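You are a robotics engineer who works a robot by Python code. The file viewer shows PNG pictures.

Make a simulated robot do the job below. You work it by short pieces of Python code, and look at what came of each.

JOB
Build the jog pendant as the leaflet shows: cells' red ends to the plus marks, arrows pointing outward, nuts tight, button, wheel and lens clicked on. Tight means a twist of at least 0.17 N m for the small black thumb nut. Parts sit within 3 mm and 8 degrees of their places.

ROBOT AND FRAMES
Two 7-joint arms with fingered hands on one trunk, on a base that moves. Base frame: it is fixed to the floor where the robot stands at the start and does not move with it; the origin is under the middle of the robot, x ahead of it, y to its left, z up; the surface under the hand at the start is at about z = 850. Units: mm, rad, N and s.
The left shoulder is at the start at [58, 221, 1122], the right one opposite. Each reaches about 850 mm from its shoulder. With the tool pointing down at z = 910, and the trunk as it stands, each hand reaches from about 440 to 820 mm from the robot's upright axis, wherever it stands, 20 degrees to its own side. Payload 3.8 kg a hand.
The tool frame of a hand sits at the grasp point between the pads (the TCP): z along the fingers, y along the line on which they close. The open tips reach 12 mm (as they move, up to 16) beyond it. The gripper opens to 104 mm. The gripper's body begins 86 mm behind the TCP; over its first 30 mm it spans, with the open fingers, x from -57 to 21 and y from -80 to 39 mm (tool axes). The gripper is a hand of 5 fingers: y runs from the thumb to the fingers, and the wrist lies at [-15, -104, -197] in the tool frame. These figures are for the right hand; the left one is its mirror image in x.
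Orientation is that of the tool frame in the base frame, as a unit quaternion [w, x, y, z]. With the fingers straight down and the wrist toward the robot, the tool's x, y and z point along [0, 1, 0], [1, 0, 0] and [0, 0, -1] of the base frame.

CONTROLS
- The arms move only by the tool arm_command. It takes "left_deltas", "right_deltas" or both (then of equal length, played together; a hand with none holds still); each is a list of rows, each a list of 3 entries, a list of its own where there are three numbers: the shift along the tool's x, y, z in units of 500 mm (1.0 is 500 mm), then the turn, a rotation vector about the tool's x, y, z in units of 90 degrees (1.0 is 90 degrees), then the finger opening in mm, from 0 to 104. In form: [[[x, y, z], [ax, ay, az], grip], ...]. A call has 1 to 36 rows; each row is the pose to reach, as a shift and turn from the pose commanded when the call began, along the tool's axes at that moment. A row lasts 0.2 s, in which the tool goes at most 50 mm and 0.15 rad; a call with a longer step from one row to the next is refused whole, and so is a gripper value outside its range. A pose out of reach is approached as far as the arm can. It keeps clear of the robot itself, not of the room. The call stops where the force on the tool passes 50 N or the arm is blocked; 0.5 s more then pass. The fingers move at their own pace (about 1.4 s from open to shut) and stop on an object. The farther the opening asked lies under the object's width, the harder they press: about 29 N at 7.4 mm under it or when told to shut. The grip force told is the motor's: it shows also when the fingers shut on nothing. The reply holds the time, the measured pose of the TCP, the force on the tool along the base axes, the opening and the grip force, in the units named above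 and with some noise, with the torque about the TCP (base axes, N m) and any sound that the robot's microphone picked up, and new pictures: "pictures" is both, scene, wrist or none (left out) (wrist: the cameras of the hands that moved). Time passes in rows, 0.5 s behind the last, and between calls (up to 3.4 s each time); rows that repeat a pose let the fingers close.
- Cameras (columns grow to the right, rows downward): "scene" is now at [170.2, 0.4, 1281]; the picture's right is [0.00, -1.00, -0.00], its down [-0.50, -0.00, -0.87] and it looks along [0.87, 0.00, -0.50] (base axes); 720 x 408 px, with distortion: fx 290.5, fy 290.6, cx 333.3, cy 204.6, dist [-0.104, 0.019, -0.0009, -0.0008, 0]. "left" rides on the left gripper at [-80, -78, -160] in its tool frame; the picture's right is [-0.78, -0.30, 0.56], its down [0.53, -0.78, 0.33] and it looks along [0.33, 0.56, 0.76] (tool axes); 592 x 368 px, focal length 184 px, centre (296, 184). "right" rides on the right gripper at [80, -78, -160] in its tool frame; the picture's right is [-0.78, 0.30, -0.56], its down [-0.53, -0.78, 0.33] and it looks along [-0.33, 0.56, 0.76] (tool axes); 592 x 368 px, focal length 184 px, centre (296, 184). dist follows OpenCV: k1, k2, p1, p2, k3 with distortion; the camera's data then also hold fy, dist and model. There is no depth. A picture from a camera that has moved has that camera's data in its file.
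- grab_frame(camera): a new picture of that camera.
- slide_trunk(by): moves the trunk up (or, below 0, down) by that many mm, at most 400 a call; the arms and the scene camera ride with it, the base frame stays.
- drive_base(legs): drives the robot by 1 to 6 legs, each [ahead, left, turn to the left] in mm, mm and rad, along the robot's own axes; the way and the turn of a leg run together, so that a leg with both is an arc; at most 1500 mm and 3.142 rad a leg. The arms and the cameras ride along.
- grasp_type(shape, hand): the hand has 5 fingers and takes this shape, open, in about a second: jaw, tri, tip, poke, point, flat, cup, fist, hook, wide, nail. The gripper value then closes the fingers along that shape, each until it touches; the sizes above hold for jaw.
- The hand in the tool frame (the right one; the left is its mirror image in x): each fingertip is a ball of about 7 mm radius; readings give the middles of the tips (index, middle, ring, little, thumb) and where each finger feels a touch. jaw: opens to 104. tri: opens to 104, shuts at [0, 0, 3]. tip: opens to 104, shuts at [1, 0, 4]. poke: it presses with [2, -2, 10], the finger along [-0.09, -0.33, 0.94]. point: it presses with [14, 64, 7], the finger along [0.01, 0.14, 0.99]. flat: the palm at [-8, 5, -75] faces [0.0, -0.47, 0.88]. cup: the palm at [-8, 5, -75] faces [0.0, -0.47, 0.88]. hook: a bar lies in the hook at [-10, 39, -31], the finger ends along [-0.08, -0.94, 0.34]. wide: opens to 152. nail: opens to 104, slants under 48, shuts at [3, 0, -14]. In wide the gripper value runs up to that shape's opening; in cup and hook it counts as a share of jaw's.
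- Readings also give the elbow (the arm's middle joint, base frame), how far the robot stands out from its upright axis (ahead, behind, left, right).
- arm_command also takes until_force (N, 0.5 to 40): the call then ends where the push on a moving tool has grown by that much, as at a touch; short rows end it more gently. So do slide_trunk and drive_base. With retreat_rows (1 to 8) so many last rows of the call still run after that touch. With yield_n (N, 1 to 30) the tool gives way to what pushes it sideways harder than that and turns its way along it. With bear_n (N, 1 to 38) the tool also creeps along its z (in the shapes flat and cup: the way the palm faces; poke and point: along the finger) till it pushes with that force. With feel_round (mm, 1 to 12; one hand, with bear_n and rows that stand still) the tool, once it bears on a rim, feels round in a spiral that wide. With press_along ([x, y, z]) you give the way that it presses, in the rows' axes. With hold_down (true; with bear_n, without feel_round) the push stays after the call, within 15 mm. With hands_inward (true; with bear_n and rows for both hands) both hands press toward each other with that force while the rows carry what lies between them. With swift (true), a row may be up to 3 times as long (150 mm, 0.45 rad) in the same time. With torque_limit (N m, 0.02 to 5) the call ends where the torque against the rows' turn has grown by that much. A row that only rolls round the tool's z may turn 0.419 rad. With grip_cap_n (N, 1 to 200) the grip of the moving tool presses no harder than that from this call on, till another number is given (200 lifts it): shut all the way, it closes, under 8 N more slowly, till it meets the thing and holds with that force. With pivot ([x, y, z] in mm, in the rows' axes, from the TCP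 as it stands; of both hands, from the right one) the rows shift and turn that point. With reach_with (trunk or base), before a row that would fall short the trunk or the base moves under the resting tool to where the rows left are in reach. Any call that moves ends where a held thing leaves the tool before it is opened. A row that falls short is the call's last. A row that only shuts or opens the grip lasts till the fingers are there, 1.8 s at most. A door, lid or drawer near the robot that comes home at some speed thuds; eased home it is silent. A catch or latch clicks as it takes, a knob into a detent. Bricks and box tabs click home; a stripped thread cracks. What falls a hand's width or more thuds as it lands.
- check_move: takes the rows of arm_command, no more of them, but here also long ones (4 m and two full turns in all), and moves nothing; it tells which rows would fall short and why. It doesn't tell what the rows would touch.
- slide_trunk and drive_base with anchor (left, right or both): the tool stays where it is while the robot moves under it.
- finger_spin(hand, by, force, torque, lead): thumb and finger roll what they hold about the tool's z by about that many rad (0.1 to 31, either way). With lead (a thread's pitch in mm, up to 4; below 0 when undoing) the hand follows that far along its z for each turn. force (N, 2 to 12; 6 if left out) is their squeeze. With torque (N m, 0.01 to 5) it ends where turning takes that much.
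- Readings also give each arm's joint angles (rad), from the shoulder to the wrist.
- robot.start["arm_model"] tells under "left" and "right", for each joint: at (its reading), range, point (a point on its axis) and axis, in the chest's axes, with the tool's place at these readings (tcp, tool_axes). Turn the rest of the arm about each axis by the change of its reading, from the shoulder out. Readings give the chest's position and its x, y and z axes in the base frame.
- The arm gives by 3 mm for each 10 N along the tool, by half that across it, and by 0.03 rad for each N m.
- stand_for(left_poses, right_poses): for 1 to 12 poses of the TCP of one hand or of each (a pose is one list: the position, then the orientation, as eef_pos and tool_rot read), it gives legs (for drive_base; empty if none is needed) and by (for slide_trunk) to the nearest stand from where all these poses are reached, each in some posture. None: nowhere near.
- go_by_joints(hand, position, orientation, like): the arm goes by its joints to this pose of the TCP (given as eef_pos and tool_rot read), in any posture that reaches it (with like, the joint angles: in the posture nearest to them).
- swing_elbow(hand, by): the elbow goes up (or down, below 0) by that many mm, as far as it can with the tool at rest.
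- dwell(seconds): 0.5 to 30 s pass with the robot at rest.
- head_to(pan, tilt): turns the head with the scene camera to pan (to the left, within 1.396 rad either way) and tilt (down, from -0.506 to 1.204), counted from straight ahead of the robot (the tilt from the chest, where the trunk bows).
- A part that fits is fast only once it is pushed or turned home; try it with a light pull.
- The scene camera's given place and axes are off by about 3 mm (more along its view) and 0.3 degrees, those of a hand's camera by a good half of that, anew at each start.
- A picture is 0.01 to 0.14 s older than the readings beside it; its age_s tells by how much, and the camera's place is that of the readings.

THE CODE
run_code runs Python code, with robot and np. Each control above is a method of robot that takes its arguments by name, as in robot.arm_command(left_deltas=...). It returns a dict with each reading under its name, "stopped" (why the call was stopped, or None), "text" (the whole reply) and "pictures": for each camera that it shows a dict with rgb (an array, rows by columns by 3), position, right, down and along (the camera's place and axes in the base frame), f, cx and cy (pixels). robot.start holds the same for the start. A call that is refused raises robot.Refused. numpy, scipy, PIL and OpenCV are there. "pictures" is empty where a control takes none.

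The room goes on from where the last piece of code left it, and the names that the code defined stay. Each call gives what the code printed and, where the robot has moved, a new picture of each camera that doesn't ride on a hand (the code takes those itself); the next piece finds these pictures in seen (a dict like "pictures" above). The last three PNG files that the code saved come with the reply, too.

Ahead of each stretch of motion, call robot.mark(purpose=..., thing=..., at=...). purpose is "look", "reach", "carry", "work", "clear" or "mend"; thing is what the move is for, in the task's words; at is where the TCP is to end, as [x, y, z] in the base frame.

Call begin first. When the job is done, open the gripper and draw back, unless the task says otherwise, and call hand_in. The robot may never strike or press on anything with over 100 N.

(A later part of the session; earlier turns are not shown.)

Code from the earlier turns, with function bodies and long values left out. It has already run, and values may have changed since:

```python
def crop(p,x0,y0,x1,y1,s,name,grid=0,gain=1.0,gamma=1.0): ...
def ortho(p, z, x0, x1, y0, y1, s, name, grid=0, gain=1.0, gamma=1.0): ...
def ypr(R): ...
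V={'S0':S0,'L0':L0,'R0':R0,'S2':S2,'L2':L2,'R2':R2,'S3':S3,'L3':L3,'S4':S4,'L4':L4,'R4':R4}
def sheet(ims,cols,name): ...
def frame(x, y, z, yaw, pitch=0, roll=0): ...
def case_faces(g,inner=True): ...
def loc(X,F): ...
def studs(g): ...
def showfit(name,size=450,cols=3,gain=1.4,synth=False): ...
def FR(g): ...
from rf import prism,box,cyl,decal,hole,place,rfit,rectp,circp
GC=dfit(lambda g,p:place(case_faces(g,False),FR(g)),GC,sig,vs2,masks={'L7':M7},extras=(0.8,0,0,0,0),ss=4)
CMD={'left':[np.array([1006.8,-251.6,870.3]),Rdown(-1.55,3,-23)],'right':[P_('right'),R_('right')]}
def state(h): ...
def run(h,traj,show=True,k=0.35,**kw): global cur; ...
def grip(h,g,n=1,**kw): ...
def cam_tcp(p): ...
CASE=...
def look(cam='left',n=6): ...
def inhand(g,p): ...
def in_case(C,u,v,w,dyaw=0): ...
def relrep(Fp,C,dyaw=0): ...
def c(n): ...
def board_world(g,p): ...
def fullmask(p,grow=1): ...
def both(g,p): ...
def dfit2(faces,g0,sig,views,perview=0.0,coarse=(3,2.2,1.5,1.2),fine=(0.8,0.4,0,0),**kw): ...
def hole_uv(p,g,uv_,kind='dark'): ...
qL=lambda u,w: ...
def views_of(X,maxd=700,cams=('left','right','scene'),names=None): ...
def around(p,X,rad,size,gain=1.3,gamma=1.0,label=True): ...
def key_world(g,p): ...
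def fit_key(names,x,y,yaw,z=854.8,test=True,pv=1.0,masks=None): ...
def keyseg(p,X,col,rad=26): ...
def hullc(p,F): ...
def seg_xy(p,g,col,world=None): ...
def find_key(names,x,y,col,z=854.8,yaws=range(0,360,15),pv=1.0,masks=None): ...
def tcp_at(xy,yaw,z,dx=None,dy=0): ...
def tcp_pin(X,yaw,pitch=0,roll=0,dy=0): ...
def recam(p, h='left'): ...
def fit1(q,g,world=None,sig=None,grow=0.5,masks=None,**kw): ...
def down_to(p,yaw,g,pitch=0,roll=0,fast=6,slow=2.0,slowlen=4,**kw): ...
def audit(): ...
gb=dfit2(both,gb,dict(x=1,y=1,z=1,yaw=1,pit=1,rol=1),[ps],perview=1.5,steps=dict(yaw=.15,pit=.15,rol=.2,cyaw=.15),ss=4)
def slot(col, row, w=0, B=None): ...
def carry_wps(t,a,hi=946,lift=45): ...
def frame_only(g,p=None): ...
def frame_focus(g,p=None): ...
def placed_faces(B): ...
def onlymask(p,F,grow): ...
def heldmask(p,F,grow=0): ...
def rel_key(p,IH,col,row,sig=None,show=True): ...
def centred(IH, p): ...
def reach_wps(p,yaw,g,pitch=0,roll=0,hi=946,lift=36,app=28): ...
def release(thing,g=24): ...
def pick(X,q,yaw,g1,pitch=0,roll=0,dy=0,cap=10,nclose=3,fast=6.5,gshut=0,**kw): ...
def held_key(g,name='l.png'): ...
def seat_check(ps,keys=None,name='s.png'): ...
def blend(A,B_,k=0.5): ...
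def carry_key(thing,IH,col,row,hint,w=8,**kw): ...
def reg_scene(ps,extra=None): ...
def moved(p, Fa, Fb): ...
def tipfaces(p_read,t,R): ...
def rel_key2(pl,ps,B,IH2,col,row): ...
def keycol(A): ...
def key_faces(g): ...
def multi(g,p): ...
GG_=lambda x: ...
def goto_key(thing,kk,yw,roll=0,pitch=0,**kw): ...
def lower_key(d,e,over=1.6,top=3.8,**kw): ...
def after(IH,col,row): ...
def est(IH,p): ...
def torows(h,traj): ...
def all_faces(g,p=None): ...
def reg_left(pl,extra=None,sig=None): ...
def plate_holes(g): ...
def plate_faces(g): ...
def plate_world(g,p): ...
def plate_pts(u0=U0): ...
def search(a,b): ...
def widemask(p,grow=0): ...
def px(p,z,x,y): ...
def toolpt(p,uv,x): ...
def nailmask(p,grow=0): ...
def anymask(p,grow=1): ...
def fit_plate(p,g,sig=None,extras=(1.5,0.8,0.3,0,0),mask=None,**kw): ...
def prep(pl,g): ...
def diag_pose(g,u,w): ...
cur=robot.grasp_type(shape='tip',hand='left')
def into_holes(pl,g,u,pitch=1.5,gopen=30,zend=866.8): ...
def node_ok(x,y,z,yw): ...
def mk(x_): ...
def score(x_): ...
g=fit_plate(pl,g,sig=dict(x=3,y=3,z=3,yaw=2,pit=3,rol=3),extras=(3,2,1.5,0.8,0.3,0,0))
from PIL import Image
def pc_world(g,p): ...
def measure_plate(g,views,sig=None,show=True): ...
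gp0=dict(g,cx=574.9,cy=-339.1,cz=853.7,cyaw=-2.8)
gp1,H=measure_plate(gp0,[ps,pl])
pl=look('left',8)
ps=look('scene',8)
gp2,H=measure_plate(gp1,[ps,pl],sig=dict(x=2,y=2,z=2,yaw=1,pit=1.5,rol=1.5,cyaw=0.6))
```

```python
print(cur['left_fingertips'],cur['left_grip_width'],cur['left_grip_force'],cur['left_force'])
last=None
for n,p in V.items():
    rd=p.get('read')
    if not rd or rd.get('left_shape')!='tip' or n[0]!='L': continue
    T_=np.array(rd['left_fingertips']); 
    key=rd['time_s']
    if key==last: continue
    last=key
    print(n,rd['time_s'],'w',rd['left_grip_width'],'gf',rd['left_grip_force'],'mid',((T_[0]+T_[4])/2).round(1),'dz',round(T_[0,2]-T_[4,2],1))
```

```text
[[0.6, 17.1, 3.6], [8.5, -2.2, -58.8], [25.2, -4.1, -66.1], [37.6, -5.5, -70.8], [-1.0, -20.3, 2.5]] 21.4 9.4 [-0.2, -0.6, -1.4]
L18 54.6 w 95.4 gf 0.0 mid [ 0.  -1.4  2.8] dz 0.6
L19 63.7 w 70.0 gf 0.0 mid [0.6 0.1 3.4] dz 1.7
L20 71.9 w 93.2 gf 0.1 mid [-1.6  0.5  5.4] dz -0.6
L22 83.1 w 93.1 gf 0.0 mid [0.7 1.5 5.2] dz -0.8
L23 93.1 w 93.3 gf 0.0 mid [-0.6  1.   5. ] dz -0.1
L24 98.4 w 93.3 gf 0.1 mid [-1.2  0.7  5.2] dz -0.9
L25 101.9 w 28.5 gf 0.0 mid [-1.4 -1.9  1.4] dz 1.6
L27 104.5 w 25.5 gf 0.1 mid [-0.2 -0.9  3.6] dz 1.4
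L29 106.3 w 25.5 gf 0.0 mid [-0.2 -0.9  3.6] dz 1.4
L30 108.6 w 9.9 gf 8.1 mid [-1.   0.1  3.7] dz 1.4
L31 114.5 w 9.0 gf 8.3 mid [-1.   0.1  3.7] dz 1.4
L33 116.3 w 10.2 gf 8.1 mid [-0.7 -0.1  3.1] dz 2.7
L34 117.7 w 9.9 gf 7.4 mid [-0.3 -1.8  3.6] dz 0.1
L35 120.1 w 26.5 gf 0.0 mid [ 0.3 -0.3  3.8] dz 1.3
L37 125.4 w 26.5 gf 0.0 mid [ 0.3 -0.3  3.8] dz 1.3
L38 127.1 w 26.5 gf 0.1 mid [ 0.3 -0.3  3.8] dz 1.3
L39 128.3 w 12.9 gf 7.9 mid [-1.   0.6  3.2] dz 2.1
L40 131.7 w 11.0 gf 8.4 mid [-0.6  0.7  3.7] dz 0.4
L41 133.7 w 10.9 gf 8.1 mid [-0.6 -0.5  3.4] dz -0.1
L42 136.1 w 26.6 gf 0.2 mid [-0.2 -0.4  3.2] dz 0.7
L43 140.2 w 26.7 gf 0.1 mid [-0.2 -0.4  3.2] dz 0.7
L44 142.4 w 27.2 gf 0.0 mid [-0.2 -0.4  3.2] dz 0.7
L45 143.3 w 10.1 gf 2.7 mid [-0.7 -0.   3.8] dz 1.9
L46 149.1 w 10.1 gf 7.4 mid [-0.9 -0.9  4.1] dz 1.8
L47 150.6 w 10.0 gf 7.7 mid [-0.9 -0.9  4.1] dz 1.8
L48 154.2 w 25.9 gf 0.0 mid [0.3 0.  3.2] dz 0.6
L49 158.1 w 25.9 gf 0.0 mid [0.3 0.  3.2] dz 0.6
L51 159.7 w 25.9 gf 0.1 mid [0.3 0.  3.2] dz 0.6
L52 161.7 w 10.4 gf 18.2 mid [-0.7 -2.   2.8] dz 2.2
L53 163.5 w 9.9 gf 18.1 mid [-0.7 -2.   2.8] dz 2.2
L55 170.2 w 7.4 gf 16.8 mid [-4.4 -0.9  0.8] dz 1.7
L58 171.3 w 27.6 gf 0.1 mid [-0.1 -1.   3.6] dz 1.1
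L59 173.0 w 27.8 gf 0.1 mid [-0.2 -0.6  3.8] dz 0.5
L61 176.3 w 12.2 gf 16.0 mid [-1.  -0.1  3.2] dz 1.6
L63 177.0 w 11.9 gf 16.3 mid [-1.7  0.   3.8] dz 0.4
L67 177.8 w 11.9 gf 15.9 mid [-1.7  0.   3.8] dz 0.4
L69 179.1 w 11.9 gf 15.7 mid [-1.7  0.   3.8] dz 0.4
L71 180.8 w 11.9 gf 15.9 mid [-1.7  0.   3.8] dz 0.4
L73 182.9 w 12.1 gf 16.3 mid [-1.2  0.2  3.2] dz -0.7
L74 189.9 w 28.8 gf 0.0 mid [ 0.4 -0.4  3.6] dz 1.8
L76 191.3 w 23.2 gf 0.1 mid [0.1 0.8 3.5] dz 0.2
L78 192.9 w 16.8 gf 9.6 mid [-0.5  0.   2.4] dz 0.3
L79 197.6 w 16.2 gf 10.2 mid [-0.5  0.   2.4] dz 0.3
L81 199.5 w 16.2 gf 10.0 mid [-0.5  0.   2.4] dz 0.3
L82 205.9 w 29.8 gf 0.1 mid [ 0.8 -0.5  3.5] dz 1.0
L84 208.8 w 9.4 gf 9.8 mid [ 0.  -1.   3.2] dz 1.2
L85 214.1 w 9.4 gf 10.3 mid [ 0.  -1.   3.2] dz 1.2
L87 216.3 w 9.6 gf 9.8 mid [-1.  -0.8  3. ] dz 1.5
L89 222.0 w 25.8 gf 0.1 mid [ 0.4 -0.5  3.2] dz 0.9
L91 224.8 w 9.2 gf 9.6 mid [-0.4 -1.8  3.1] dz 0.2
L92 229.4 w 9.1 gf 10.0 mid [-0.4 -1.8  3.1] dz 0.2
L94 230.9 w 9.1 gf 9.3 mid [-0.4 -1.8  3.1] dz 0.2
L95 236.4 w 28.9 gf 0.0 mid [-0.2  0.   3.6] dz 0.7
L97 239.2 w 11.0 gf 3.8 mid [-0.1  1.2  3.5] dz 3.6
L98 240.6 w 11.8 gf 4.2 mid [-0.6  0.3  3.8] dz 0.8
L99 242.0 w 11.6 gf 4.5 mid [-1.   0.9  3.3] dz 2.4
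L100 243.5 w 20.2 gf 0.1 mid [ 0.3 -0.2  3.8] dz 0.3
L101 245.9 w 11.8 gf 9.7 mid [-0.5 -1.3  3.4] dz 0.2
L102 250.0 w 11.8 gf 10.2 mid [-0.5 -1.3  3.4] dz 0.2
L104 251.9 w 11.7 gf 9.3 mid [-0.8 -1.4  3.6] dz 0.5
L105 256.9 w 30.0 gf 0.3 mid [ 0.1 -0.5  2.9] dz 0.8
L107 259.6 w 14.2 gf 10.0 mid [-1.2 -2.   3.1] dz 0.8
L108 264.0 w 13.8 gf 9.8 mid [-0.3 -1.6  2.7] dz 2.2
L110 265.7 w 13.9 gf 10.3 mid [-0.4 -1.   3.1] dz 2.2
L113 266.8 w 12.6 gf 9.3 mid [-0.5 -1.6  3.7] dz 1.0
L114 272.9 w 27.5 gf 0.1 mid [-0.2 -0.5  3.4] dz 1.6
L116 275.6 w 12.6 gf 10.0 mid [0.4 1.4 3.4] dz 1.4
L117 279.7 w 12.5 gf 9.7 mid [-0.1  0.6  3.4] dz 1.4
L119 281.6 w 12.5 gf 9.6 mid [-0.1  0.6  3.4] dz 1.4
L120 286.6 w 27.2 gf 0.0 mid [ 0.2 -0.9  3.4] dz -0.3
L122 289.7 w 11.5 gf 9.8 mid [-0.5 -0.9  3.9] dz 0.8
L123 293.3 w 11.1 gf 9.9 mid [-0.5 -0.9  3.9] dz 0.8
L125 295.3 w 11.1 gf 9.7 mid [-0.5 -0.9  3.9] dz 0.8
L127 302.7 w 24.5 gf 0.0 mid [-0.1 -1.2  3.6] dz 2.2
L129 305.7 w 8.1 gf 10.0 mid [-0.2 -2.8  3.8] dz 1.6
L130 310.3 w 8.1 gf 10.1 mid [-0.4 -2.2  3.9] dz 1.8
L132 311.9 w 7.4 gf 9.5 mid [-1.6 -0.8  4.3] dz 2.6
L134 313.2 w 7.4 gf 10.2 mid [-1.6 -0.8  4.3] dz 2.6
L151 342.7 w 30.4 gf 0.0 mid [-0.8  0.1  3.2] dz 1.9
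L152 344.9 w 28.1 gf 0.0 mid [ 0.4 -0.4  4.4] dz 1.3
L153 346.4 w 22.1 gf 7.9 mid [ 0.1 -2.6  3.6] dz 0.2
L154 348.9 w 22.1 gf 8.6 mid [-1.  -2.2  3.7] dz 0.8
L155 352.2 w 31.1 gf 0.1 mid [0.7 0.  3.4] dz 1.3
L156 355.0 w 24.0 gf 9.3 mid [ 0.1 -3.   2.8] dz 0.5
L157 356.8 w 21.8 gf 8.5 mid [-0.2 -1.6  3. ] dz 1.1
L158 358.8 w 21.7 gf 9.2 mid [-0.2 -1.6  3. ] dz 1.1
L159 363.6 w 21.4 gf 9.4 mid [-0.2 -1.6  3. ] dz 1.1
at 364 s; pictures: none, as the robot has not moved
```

```python
s=state('left'); print(s)
IH=inhand(gp2,pl)
Fnow=FR(gp2); Cg=dict(CASE,x=574.9,y=-339.1,z=853.7,yaw=-2.78)
Ft=in_case(Cg,-0.3,-0.5,54.0)
M=Ft[1]@Fnow[1].T
tc=cam_tcp(pl)[0]-np.array([1.1,0,0.3])
d=Ft[0]+M@(tc-Fnow[0])-tc; a=ypr(M@CMD['left'][1]); print(d,a)
e=np.r_[s[:3]+d,a,s[6]]
robot.mark(purpose='carry',thing='yellow plate onto the studs',at=e[:3].round(1).tolist())
r=run('left',np.array([s+(e-s)*k for k in (0.5,1)]),until_force=3,k=0.1)
pl=look('left',8); ps=look('scene',8)
gp3,H=measure_plate(dict(gp2,x=Ft[0][0],y=Ft[0][1],z=Ft[0][2],yaw=-2.8,pit=0.1,rol=0.1),[ps,pl],sig=dict(x=2,y=2,z=2,yaw=1,pit=1.5,rol=1.5,cyaw=0.3))
prep(pl,gp3)
```

```text
[ 574.9  -341.57  911.47  -38.28    1.34    0.41    0.  ]
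[-0.47  0.42 -1.61] [-37.87   1.38  -0.17]
t=364.2 stop=None
 left: p=[574.6, -342.3, 910.3] ypr=[-37.8, 1.3, -0.1] F=[-0.2, 0.1, -1.8] T=[-0.03, 0.0, 0.02] w=21.4 gf=9.6 elbow=[637.6, 11.8, 1227.0]
 EXTRA: left_touch: [[0.2, 12.4, 4.2], -, -, -, [-1.2, -15.9, 3.6]]
{'x': 574.13, 'y': -339.23, 'z': 907.98, 'yaw': -2.64, 'pit': -0.34, 'rol': -0.11, 'cyaw': -2.64} [ 1.2  -0.96  0.18  1.52 -0.92 -0.27] res [15.0, 20.5] 39s
offs {'S164': [0.1, -0.14, 0.99], 'L163': [0.94, -0.24, 0.16]}
part in case frame uvw [ 0.17 -0.76 54.28] ypr [ 0.  -0.3 -0.1]
hole - stud top (NL,FL,FR,NR) [[0.18, -0.77, 7.21], [0.18, -0.77, 7.02], [0.18, -0.77, 8.16], [0.18, -0.77, 8.32]]
tcp in plate [2.1  1.6  1.82] tips [[11.5, 16.0, -1.4], [-8.7, -15.5, -1.2]] touch [[9.1, 11.9, -2.1], None, None, None, [-6.0, -12.0, -2.2]] tilt in tool [  1.3   0.5 -35.1]
at 364 s; pictures: scene, a.png
```

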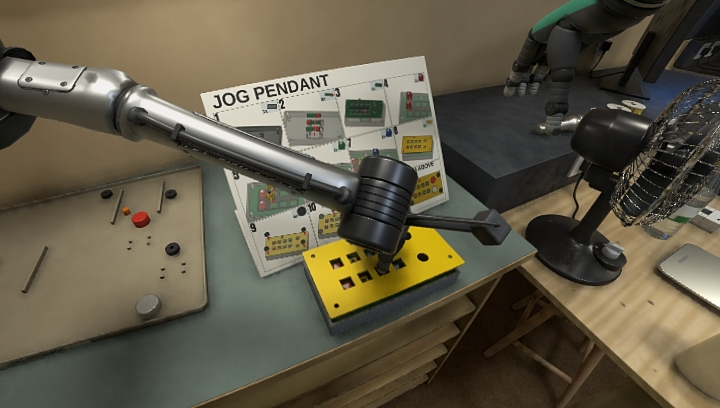

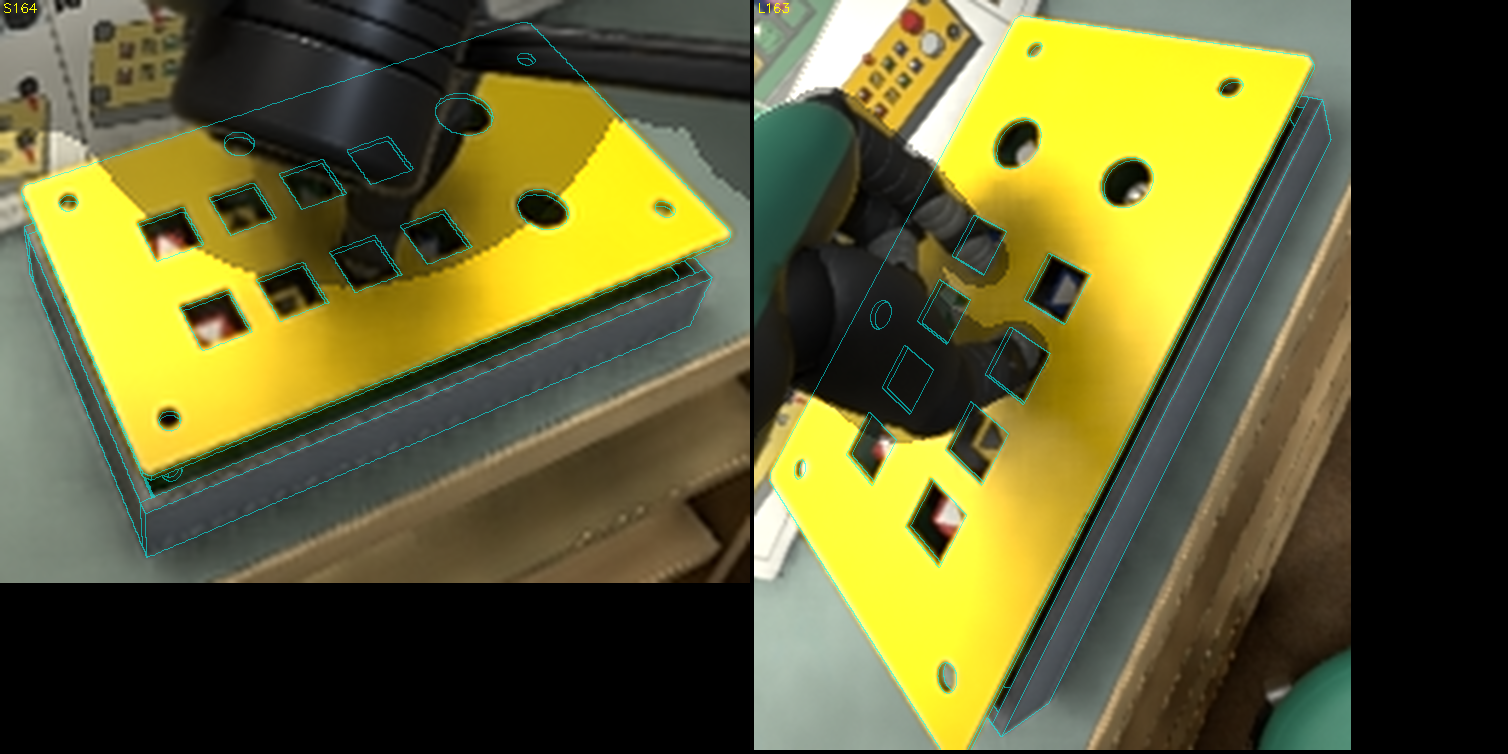

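```python
r=grip('left',27,1)
pl=look('left',8); ps=look('scene',8)
sheet([around(ps,[575,-339,890],150,750,1.2),around(pl,[575,-339,890],150,750,1.2)],2,'b.png')
```

```text
t=365.3 stop=None
 left: p=[574.8, -342.6, 910.2] ypr=[-37.7, 1.4, -0.2] F=[-0.7, 0.1, 1.4] T=[0.0, 0.0, 0.0] w=26.9 gf=0.1 elbow=[636.4, 11.7, 1220.1]
 EXTRA: left_mean force: [0.13, -0.14, 0.21] | left_touch: [-, -, -, -, [-2.3, -24.6, 11.9]] | right_mean force: [0.08, -0.03, 0.0]
at 365 s; pictures: scene, b.png
```

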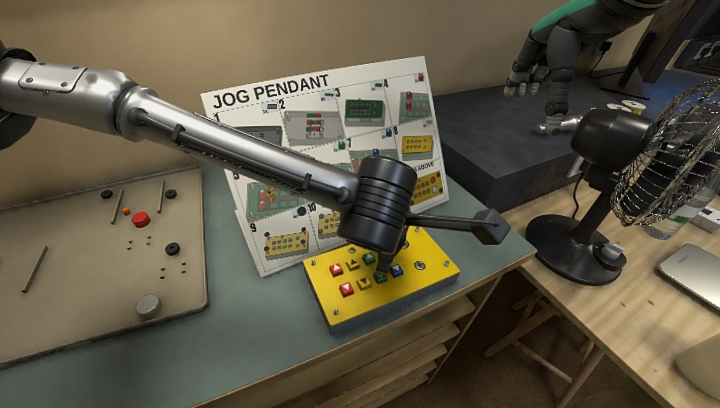

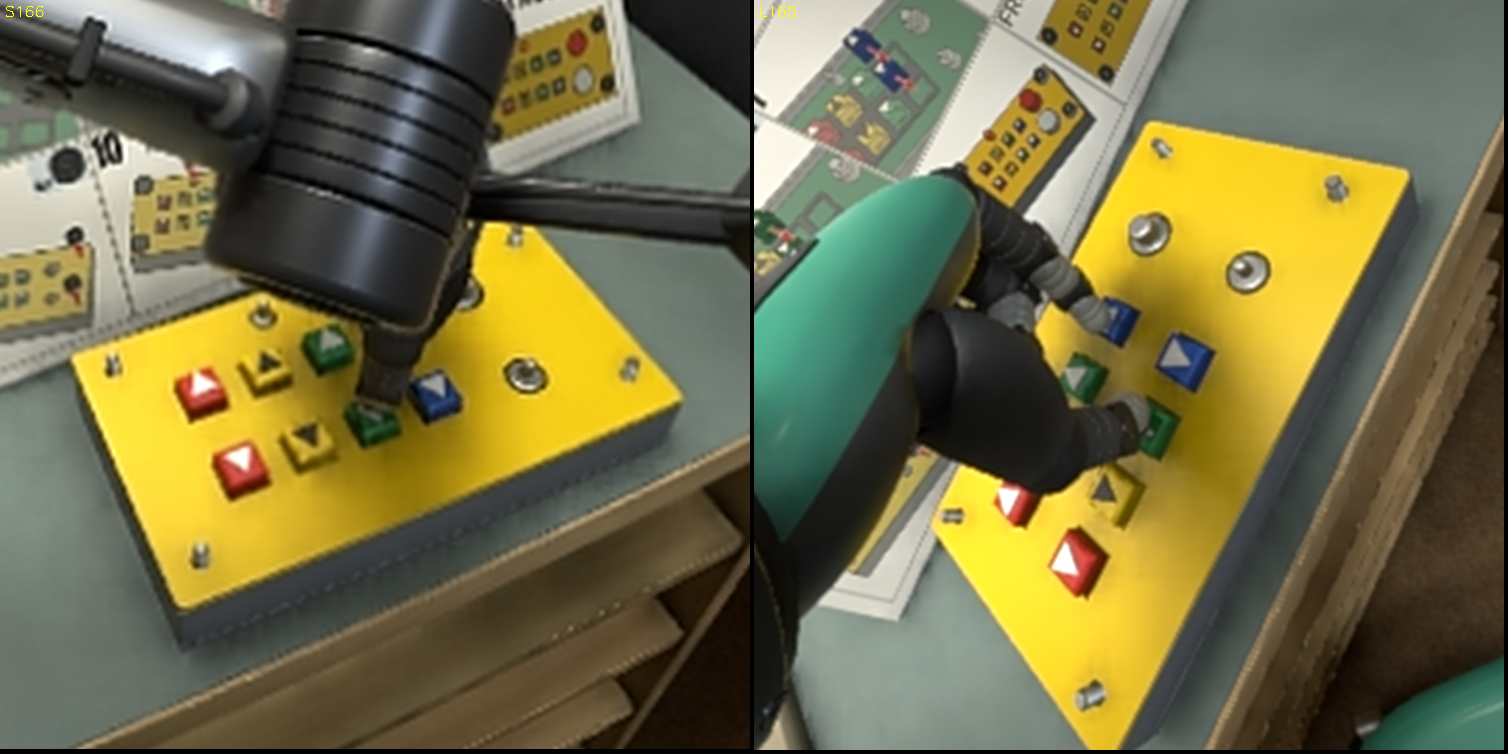

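```python
gp4,H=measure_plate(dict(gp3,x=574.9,y=-339.1,z=886.3,yaw=-2.7,pit=0,rol=0),[ps,pl],sig=dict(x=2,y=2,z=2,yaw=1,pit=1,rol=1,cyaw=0.3))
NUT0={'n1':(785,-29),'n2':(962,-31),'n3':(1037,116),'n4':(874,369.5)}
ims=[]
for k,(x,y) in NUT0.items():
    vs=views_of([x,y,862]); print(k,[(n,round(s,2)) for s,n,uv in vs[:14]])
    seen_t=set()
    for s,n,uv in vs:
        t=V[n]['read']['time_s'] if 'read' in V[n] else n
        if t in seen_t: continue
        seen_t.add(t); ims.append(around(c(n),[x,y,862],24,240,2.2,0.8))
        if len(seen_t)==6: break
sheet(ims,6,'b.png')
```

```text
{'x': 575.22, 'y': -339.09, 'z': 886.17, 'yaw': -2.82, 'pit': -0.13, 'rol': 0.49, 'cyaw': -2.91} [ 0.34 -0.    0.16  0.47  0.11  0.07] res [14.3, 16.3] 44s
offs {'S166': [-0.16, 0.19, 1.52], 'L165': [0.46, 0.09, 0.96]}
part in case frame uvw [-0.03  0.32 32.47] ypr [ 0.1 -0.1  0.5]
hole - stud top (NL,FL,FR,NR) [[0.05, 0.19, -14.74], [-0.09, 0.19, -13.95], [-0.09, 0.49, -13.56], [0.05, 0.49, -14.27]]
n1 [('L107', np.float64(1.51)), ('L105', np.float64(1.32)), ('L39', np.float64(1.24)), ('L38', np.float64(1.23)), ('L37', np.float64(1.1)), ('L98', np.float64(1.08)), ('L97', np.float64(1.07)), ('L101', np.float64(1.05)), ('L122', np.float64(1.04)), ('L100', np.float64(1.03)), ('L99', np.float64(1.02)), ('L95', np.float64(0.99)), ('L120', np.float64(0.94)), ('L4', np.float64(0.85))]
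n2 [('L129', np.float64(1.57)), ('L127', np.float64(1.34)), ('L7', np.float64(1.08)), ('L116', np.float64(1.07)), ('L15', np.float64(1.06)), ('L8', np.float64(1.06)), ('L9', np.float64(1.04)), ('L19', np.float64(1.03)), ('L11', np.float64(1.02)), ('L114', np.float64(0.98)), ('L98', np.float64(0.97)), ('L16', np.float64(0.97)), ('L20', np.float64(0.96)), ('L21', np.float64(0.96))]
n3 [('L156', np.float64(1.58)), ('L155', np.float64(1.44)), ('L157', np.float64(1.44)), ('L51', np.float64(1.17)), ('L52', np.float64(1.16)), ('L53', np.float64(1.11)), ('L54', np.float64(1.11)), ('L49', np.float64(1.05)), ('L129', np.float64(0.89)), ('L15', np.float64(0.86)), ('L8', np.float64(0.84)), ('L11', np.float64(0.83)), ('L114', np.float64(0.83)), ('L9', np.float64(0.83))]
n4 [('L84', np.float64(0.96)), ('L82', np.float64(0.89)), ('L153', np.float64(0.77)), ('L152', np.float64(0.77)), ('L78', np.float64(0.75)), ('L76', np.float64(0.75)), ('L77', np.float64(0.75)), ('L156', np.float64(0.72)), ('L91', np.float64(0.71)), ('L151', np.float64(0.71)), ('L74', np.float64(0.71)), ('L154', np.float64(0.71)), ('L157', np.float64(0.69)), ('L155', np.float64(0.69))]
at 365 s; pictures: a.png, b.png
```

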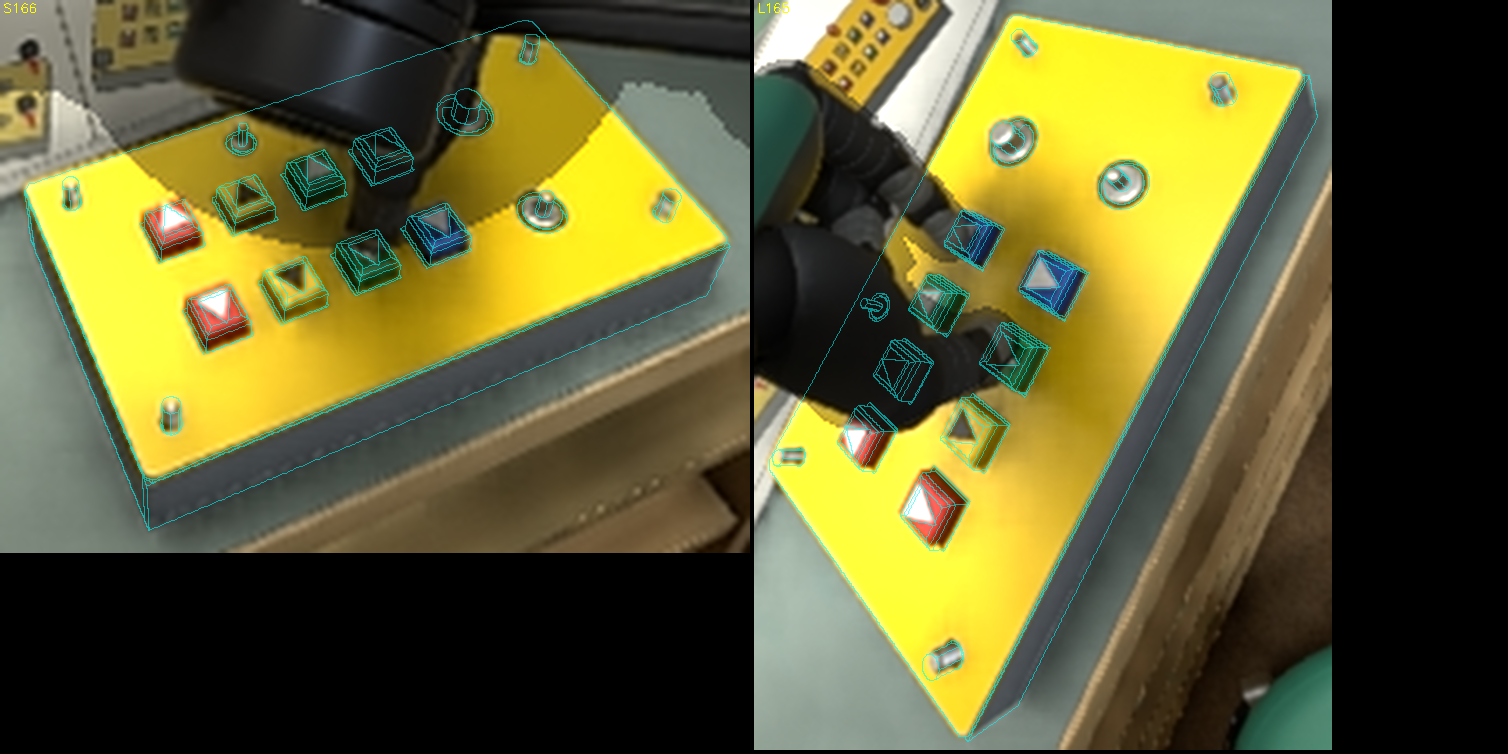

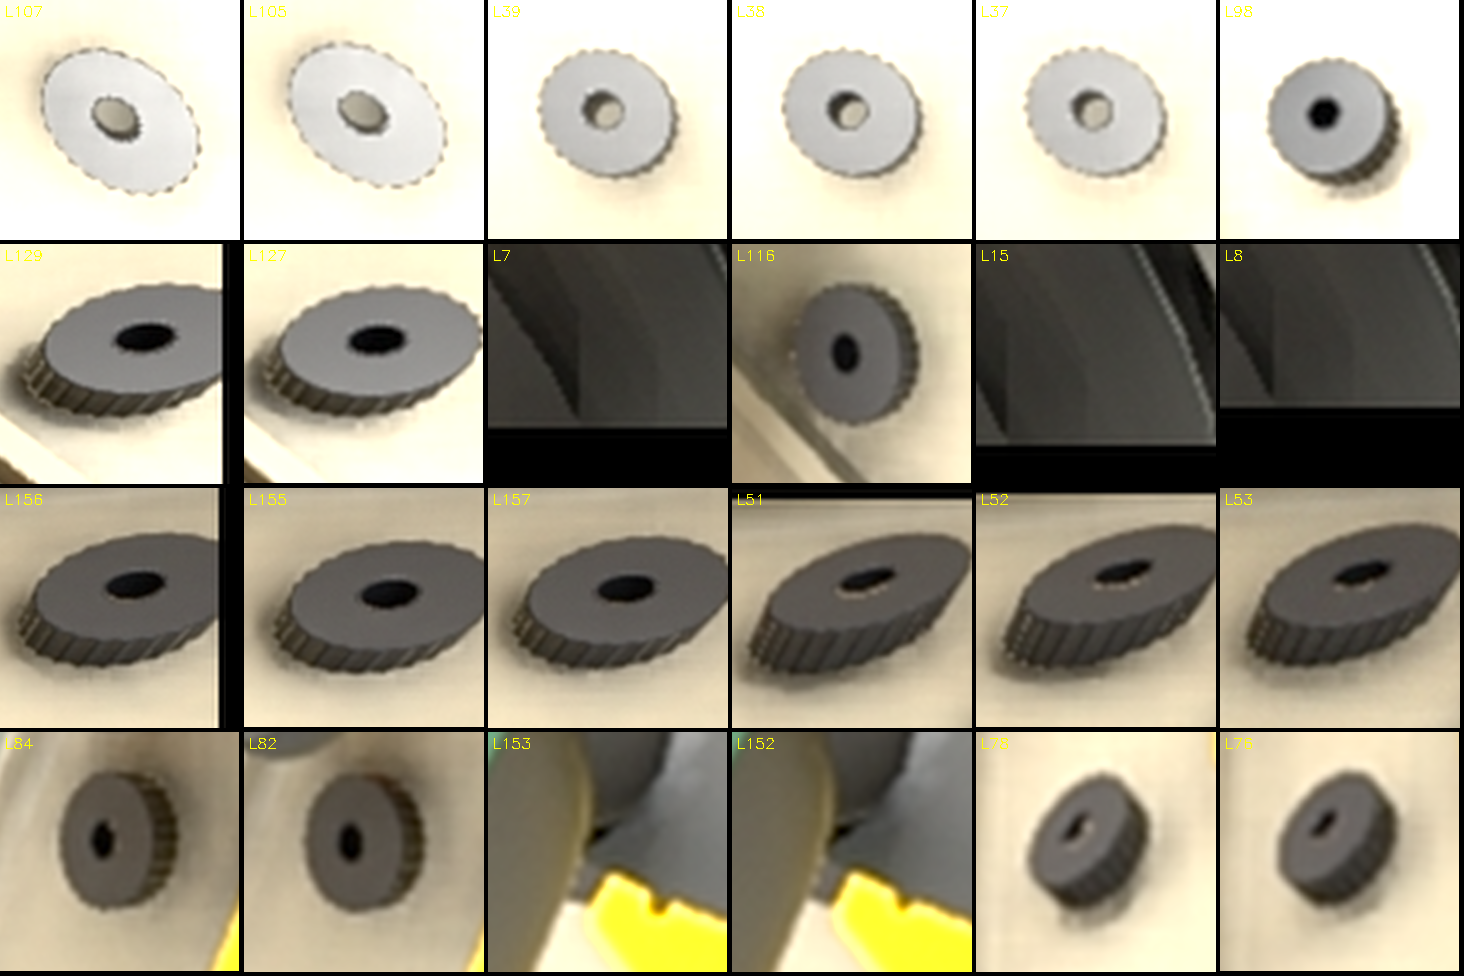

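```python
PLATE=dict(gp4,x=575.0,y=-339.1,z=886.3,yaw=-2.75,pit=0,rol=0)
ims=[]
for k,(x,y) in NUT0.items():
    out=[]
    for s,n,uv in views_of([x,y,862],maxd=600):
        p=c(n); d=p['position']-[x,y,862]; el=np.degrees(np.arctan2(d[2],np.hypot(*d[:2]))); out.append((round(el),n,round(s,2)))
    print(k,sorted([o for o in out if o[2]>0.55])[:14])
```

```text
n1 [(25, 'L24', np.float64(0.57)), (41, 'S124', np.float64(0.57)), (41, 'S126', np.float64(0.56)), (41, 'S128', np.float64(0.56)), (41, 'S131', np.float64(0.56)), (41, 'S133', np.float64(0.56)), (41, 'S135', np.float64(0.56)), (41, 'S137', np.float64(0.56)), (41, 'S160', np.float64(0.56)), (41, 'S162', np.float64(0.56)), (41, 'S164', np.float64(0.56)), (41, 'S166', np.float64(0.56)), (48, 'L29', np.float64(0.83)), (48, 'L30', np.float64(0.83))]
n2 [(27, 'L30', np.float64(0.57)), (28, 'L29', np.float64(0.57)), (38, 'L100', np.float64(0.92)), (38, 'L122', np.float64(0.77)), (38, 'L38', np.float64(0.73)), (38, 'L39', np.float64(0.73)), (38, 'L7', np.float64(1.08)), (38, 'L9', np.float64(1.04)), (39, 'L101', np.float64(0.91)), (39, 'L15', np.float64(1.06)), (39, 'L8', np.float64(1.06)), (39, 'L98', np.float64(0.97)), (39, 'L99', np.float64(0.92)), (41, 'L19', np.float64(1.03))]
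n3 [(21, 'L44', np.float64(0.56)), (21, 'L45', np.float64(0.56)), (25, 'L15', np.float64(0.86)), (25, 'L8', np.float64(0.84)), (25, 'L9', np.float64(0.83)), (27, 'L19', np.float64(0.82)), (28, 'L13', np.float64(0.76)), (28, 'L14', np.float64(0.67)), (28, 'L16', np.float64(0.8)), (28, 'L17', np.float64(0.79)), (29, 'L10', np.float64(0.77)), (29, 'L12', np.float64(0.76)), (29, 'L20', np.float64(0.78)), (29, 'L21', np.float64(0.78))]
n4 [(21, 'L38', np.float64(0.58)), (21, 'L39', np.float64(0.58)), (30, 'L148', np.float64(0.68)), (30, 'L149', np.float64(0.68)), (30, 'L150', np.float64(0.68)), (30, 'L44', np.float64(0.6)), (30, 'L45', np.float64(0.6)), (31, 'L147', np.float64(0.67)), (32, 'L51', np.float64(0.59)), (32, 'L52', np.float64(0.59)), (34, 'L139', np.float64(0.68)), (34, 'L140', np.float64(0.68)), (34, 'L43', np.float64(0.56)), (34, 'L91', np.float64(0.71))]
at 365 s; pictures: none, as the robot has not moved
```

```python
ims=[]
for k,ns in [('n1',['L24','L29','L30','L95','L120','L122']),('n2',['L30','L100','L122','L38','L98','L99']),('n3',['L44','L45','L49','L129','L114','L127']),('n4',['L38','L148','L149','L44','L139','L91'])]:
    x,y=NUT0[k]
    for n in ns: ims.append(around(c(n),[x,y,862],24,240,1.7,0.8))
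sheet(ims,6,'b.png')
```

```text
at 365 s; pictures: b.png
```

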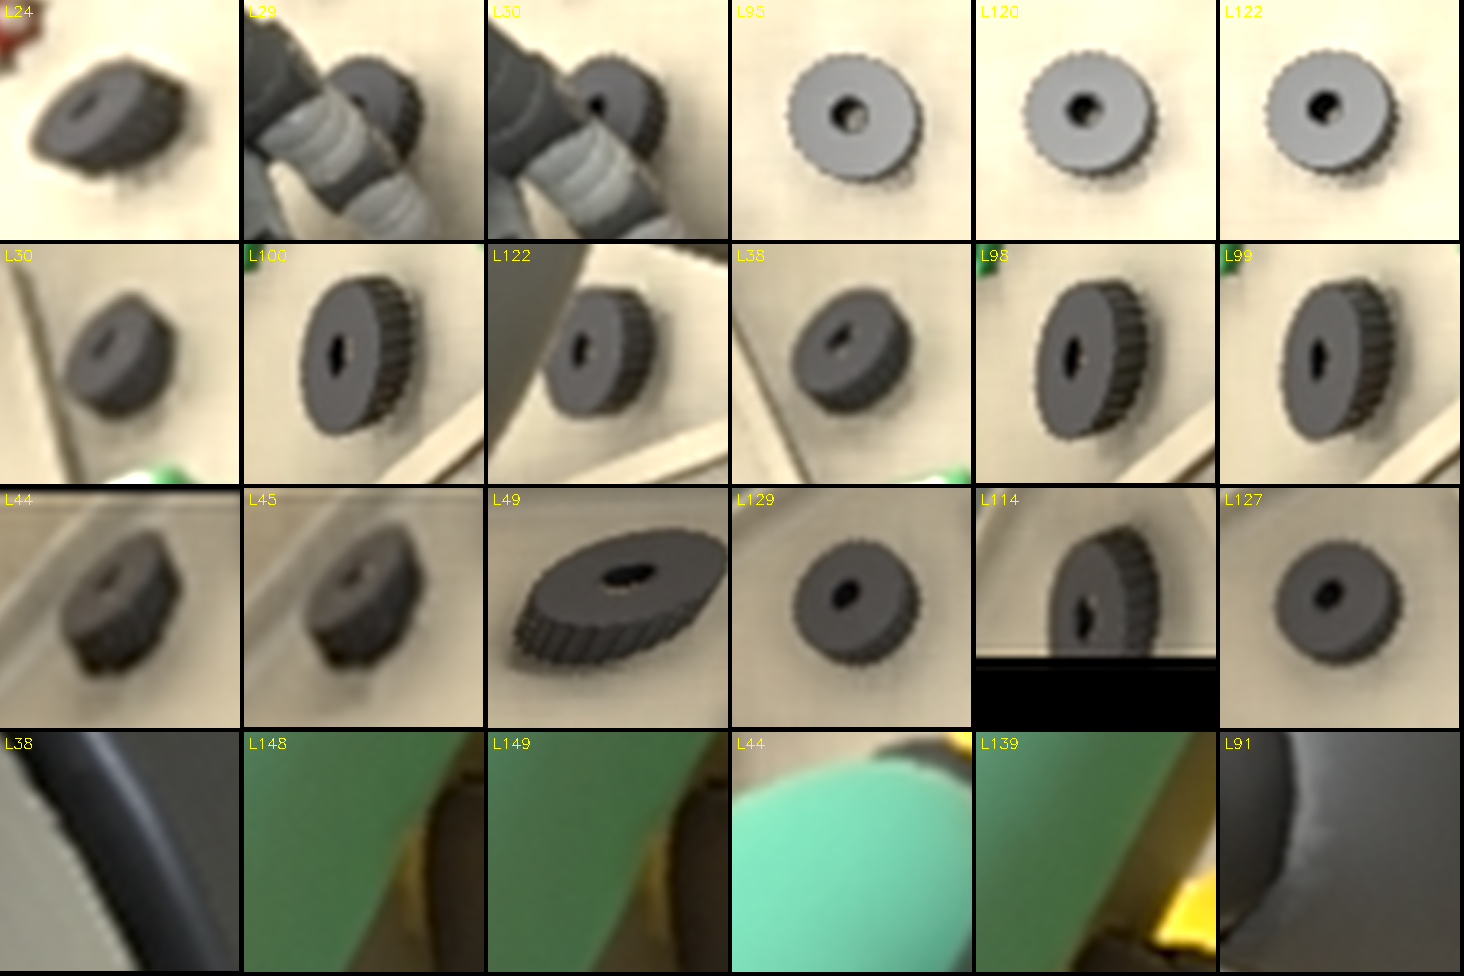

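```python
GN=dict(r=12,t=8,hr=3.2,cr=6,chh=4,x=785,y=-29,z=867,yaw=0,pit=0,rol=0)
def nut_faces(g):
    F=cyl(0,0,g['cr'],-g['t']-g['chh'],-g['t'],'nutc','nc',16,grp=1)+cyl(0,0,g['r'],-g['t'],0,'nut','nd',28,grp=3)
    F+=hole(circp(0,0,g['hr'],14),0,-g['t']-g['chh'],'nwall','nh','nthru')
    return F
def nut_world(g,p): return place(nut_faces(g),FR(g))
g1=dfit2(nut_world,GN,dict(x=2,y=2,z=2,r=1,t=2,hr=.5),[c(n) for n in ['L24','L95','L120','L122','L98','L39','L107','L101','S166']],perview=0.8,ss=4,coarse=(2,1.2))
showfit('a.png',300,5,1.7)
g2=dfit2(nut_world,dict(g1,x=962,y=-31),dict(x=2,y=2,z=2,r=1,t=2,hr=.5),[c(n) for n in ['L30','L100','L38','L98','L99','L116','L127','S166']],perview=0.8,ss=4,coarse=(2,1.2))
showfit('b.png',300,4,1.7)
g3=dfit2(nut_world,dict(g1,x=1037,y=116),dict(x=2,y=2,z=2,r=1,t=2,hr=.5),[c(n) for n in ['L44','L49','L51','L129','L127','L155','L157','S166']],perview=0.8,ss=4,coarse=(2,1.2))
showfit('c.png',300,4,1.7)
```

```text
{'x': 785.38, 'y': -29.52, 'z': 868.02, 'r': 12.13, 't': 9.3, 'hr': 3.55} [-0.09  0.53  0.2  -0.21  0.24  0.29 -0.   -0.17 -0.46 -0.02 -0.27  0.15 -0.02 -0.44 -1.11  0.04  0.02  0.4   0.26  0.05  0.71  0.06  0.   -0.22 -0.01  0.01  0.1 ] res [19.4, 12.6, 14.4, 16.5, 15.0, 11.1, 11.6, 13.1, 15.4] 6s
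offs {'L24': [-0.4, 1.14, -0.78], 'L95': [-0.98, 0.84, -0.67], 'L120': [-0.05, -0.2, 0.4], 'L122': [0.17, -0.75, 0.76], 'L98': [0.83, -0.47, -1.24], 'L39': [0.55, -0.14, 0.64], 'L107': [0.75, 0.08, 2.26], 'L101': [-0.45, -0.67, -1.15], 'S166': [-0.36, 0.09, -0.06]}
{'x': 962.27, 'y': -32.26, 'z': 867.43, 'r': 12.09, 't': 9.9, 'hr': 3.35} [ 0.11 -0.04 -0.34 -0.35 -0.35  0.42  1.04  0.03 -0.39 -0.05 -0.08  0.2  -0.54  0.15  0.74 -0.01  0.29 -0.96 -0.27  0.26  0.22  0.12 -0.34  0.02] res [20.1, 15.9, 14.5, 16.0, 16.4, 9.0, 16.1, 14.0] 6s
offs {'L30': [-0.09, 1.11, -0.5], 'L100': [-1.87, -0.48, 1.19], 'L38': [1.88, 0.06, -0.5], 'L98': [-0.62, -0.18, -0.17], 'L99': [-0.68, -0.06, -0.6], 'L116': [0.26, -1.13, -0.51], 'L127': [1.18, 0.34, 0.64], 'S166': [-0.01, 0.14, 0.36]}
{'x': 1037.15, 'y': 115.64, 'z': 866.9, 'r': 12.13, 't': 8.92, 'hr': 3.28} [ 0.05  0.08 -0.32 -0.34  0.02  0.71 -1.08  0.02  1.09  0.84  0.08 -0.93  0.79  0.17 -0.92 -0.08 -0.34  0.22 -0.05 -0.09  0.24 -0.09  0.05 -0.17] res [11.9, 7.2, 7.5, 5.2, 5.5, 8.9, 7.8, 10.1] 7s
offs {'L44': [-0.47, 0.55, 0.08], 'L49': [-0.85, 0.17, 1.98], 'L51': [-1.49, 0.46, 0.9], 'L129': [1.32, -0.43, -1.9], 'L127': [1.41, 0.39, -0.91], 'L155': [-0.04, -1.27, -0.77], 'L157': [0.01, 0.02, 0.58], 'S166': [0.12, 0.06, -0.14]}
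at 365 s; pictures: a.png, b.png, c.png
```

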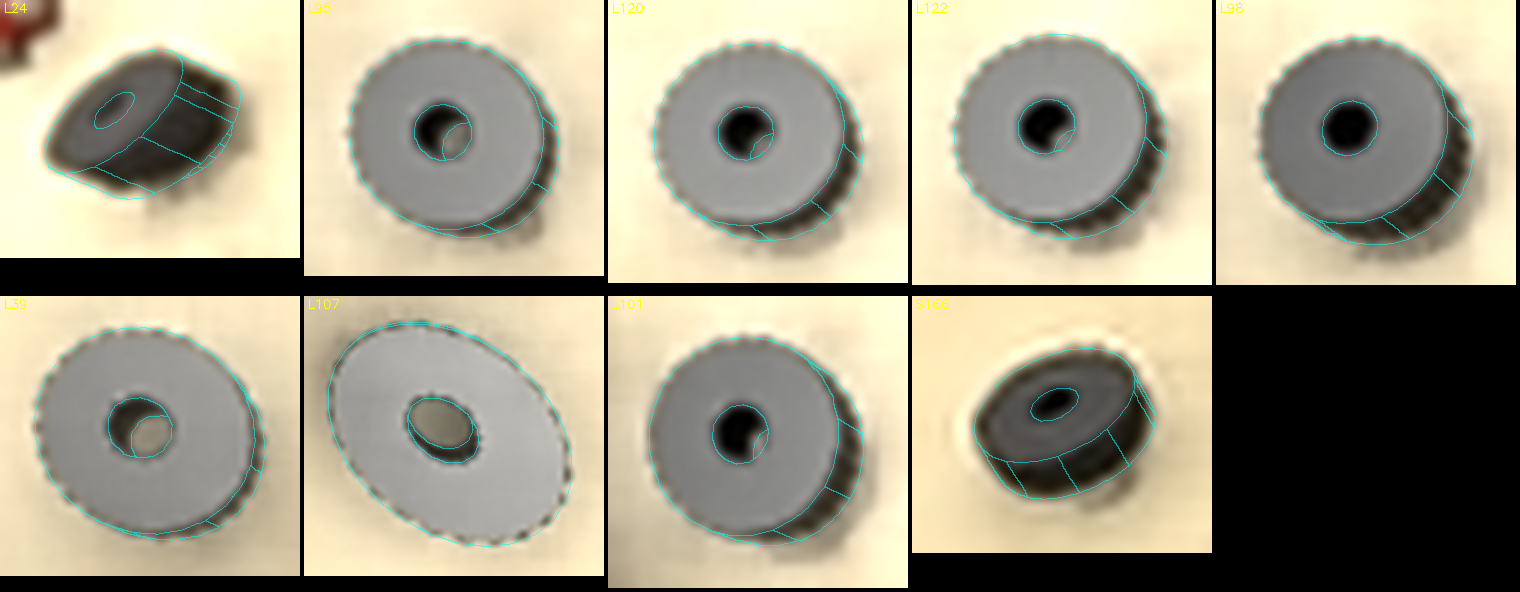

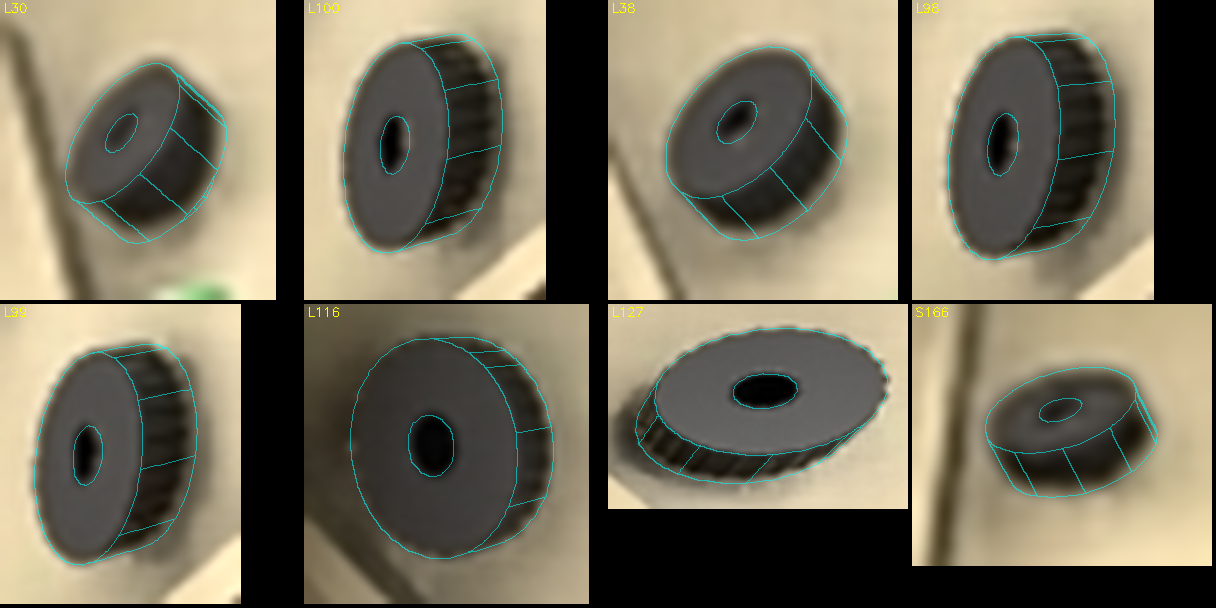

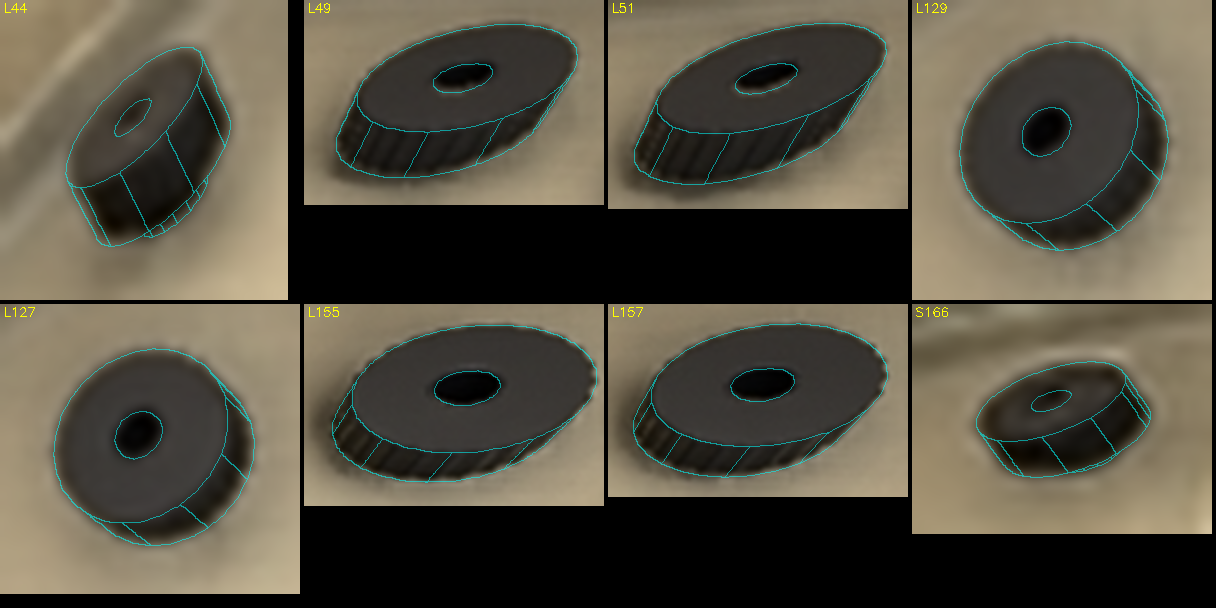

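```python
GN=dict(GN,r=12.1,t=9,chh=3,hr=3.35,z=867.3)
NUT={'n1':(785.4,-29.5),'n2':(962.3,-32.2),'n3':(1037.2,115.6),'n4':(874,369.5)}
ortho(c('S166'),856,630,1100,-110,200,2.6,'a.png',grid=50,gain=1.4)
X9=None
for nm in ['S166']:
    crop(c(nm),235,160,460,285,6,'b.png',gain=1.1)
print([ (n,V[n]['read']['time_s']) for n in V if 'read' in V[n]][:30])
```

```text
[('L5', 10.7), ('L6', 12.8), ('L7', 17.0), ('L8', 18.5), ('L9', 23.4), ('L10', 25.0), ('L11', 29.3), ('L12', 33.3), ('L13', 34.4), ('L14', 39.1), ('S5', 39.1), ('L15', 42.8), ('L16', 48.6), ('L17', 50.1), ('S6', 50.1), ('L18', 54.6), ('L19', 63.7), ('L20', 71.9), ('L21', 71.9), ('L22', 83.1), ('L23', 93.1), ('L24', 98.4), ('L25', 101.9), ('S7', 101.9), ('L27', 104.5), ('S28', 104.5), ('L29', 106.3), ('L30', 108.6), ('L31', 114.5), ('S32', 114.5)]
at 365 s; pictures: a.png, b.png
```

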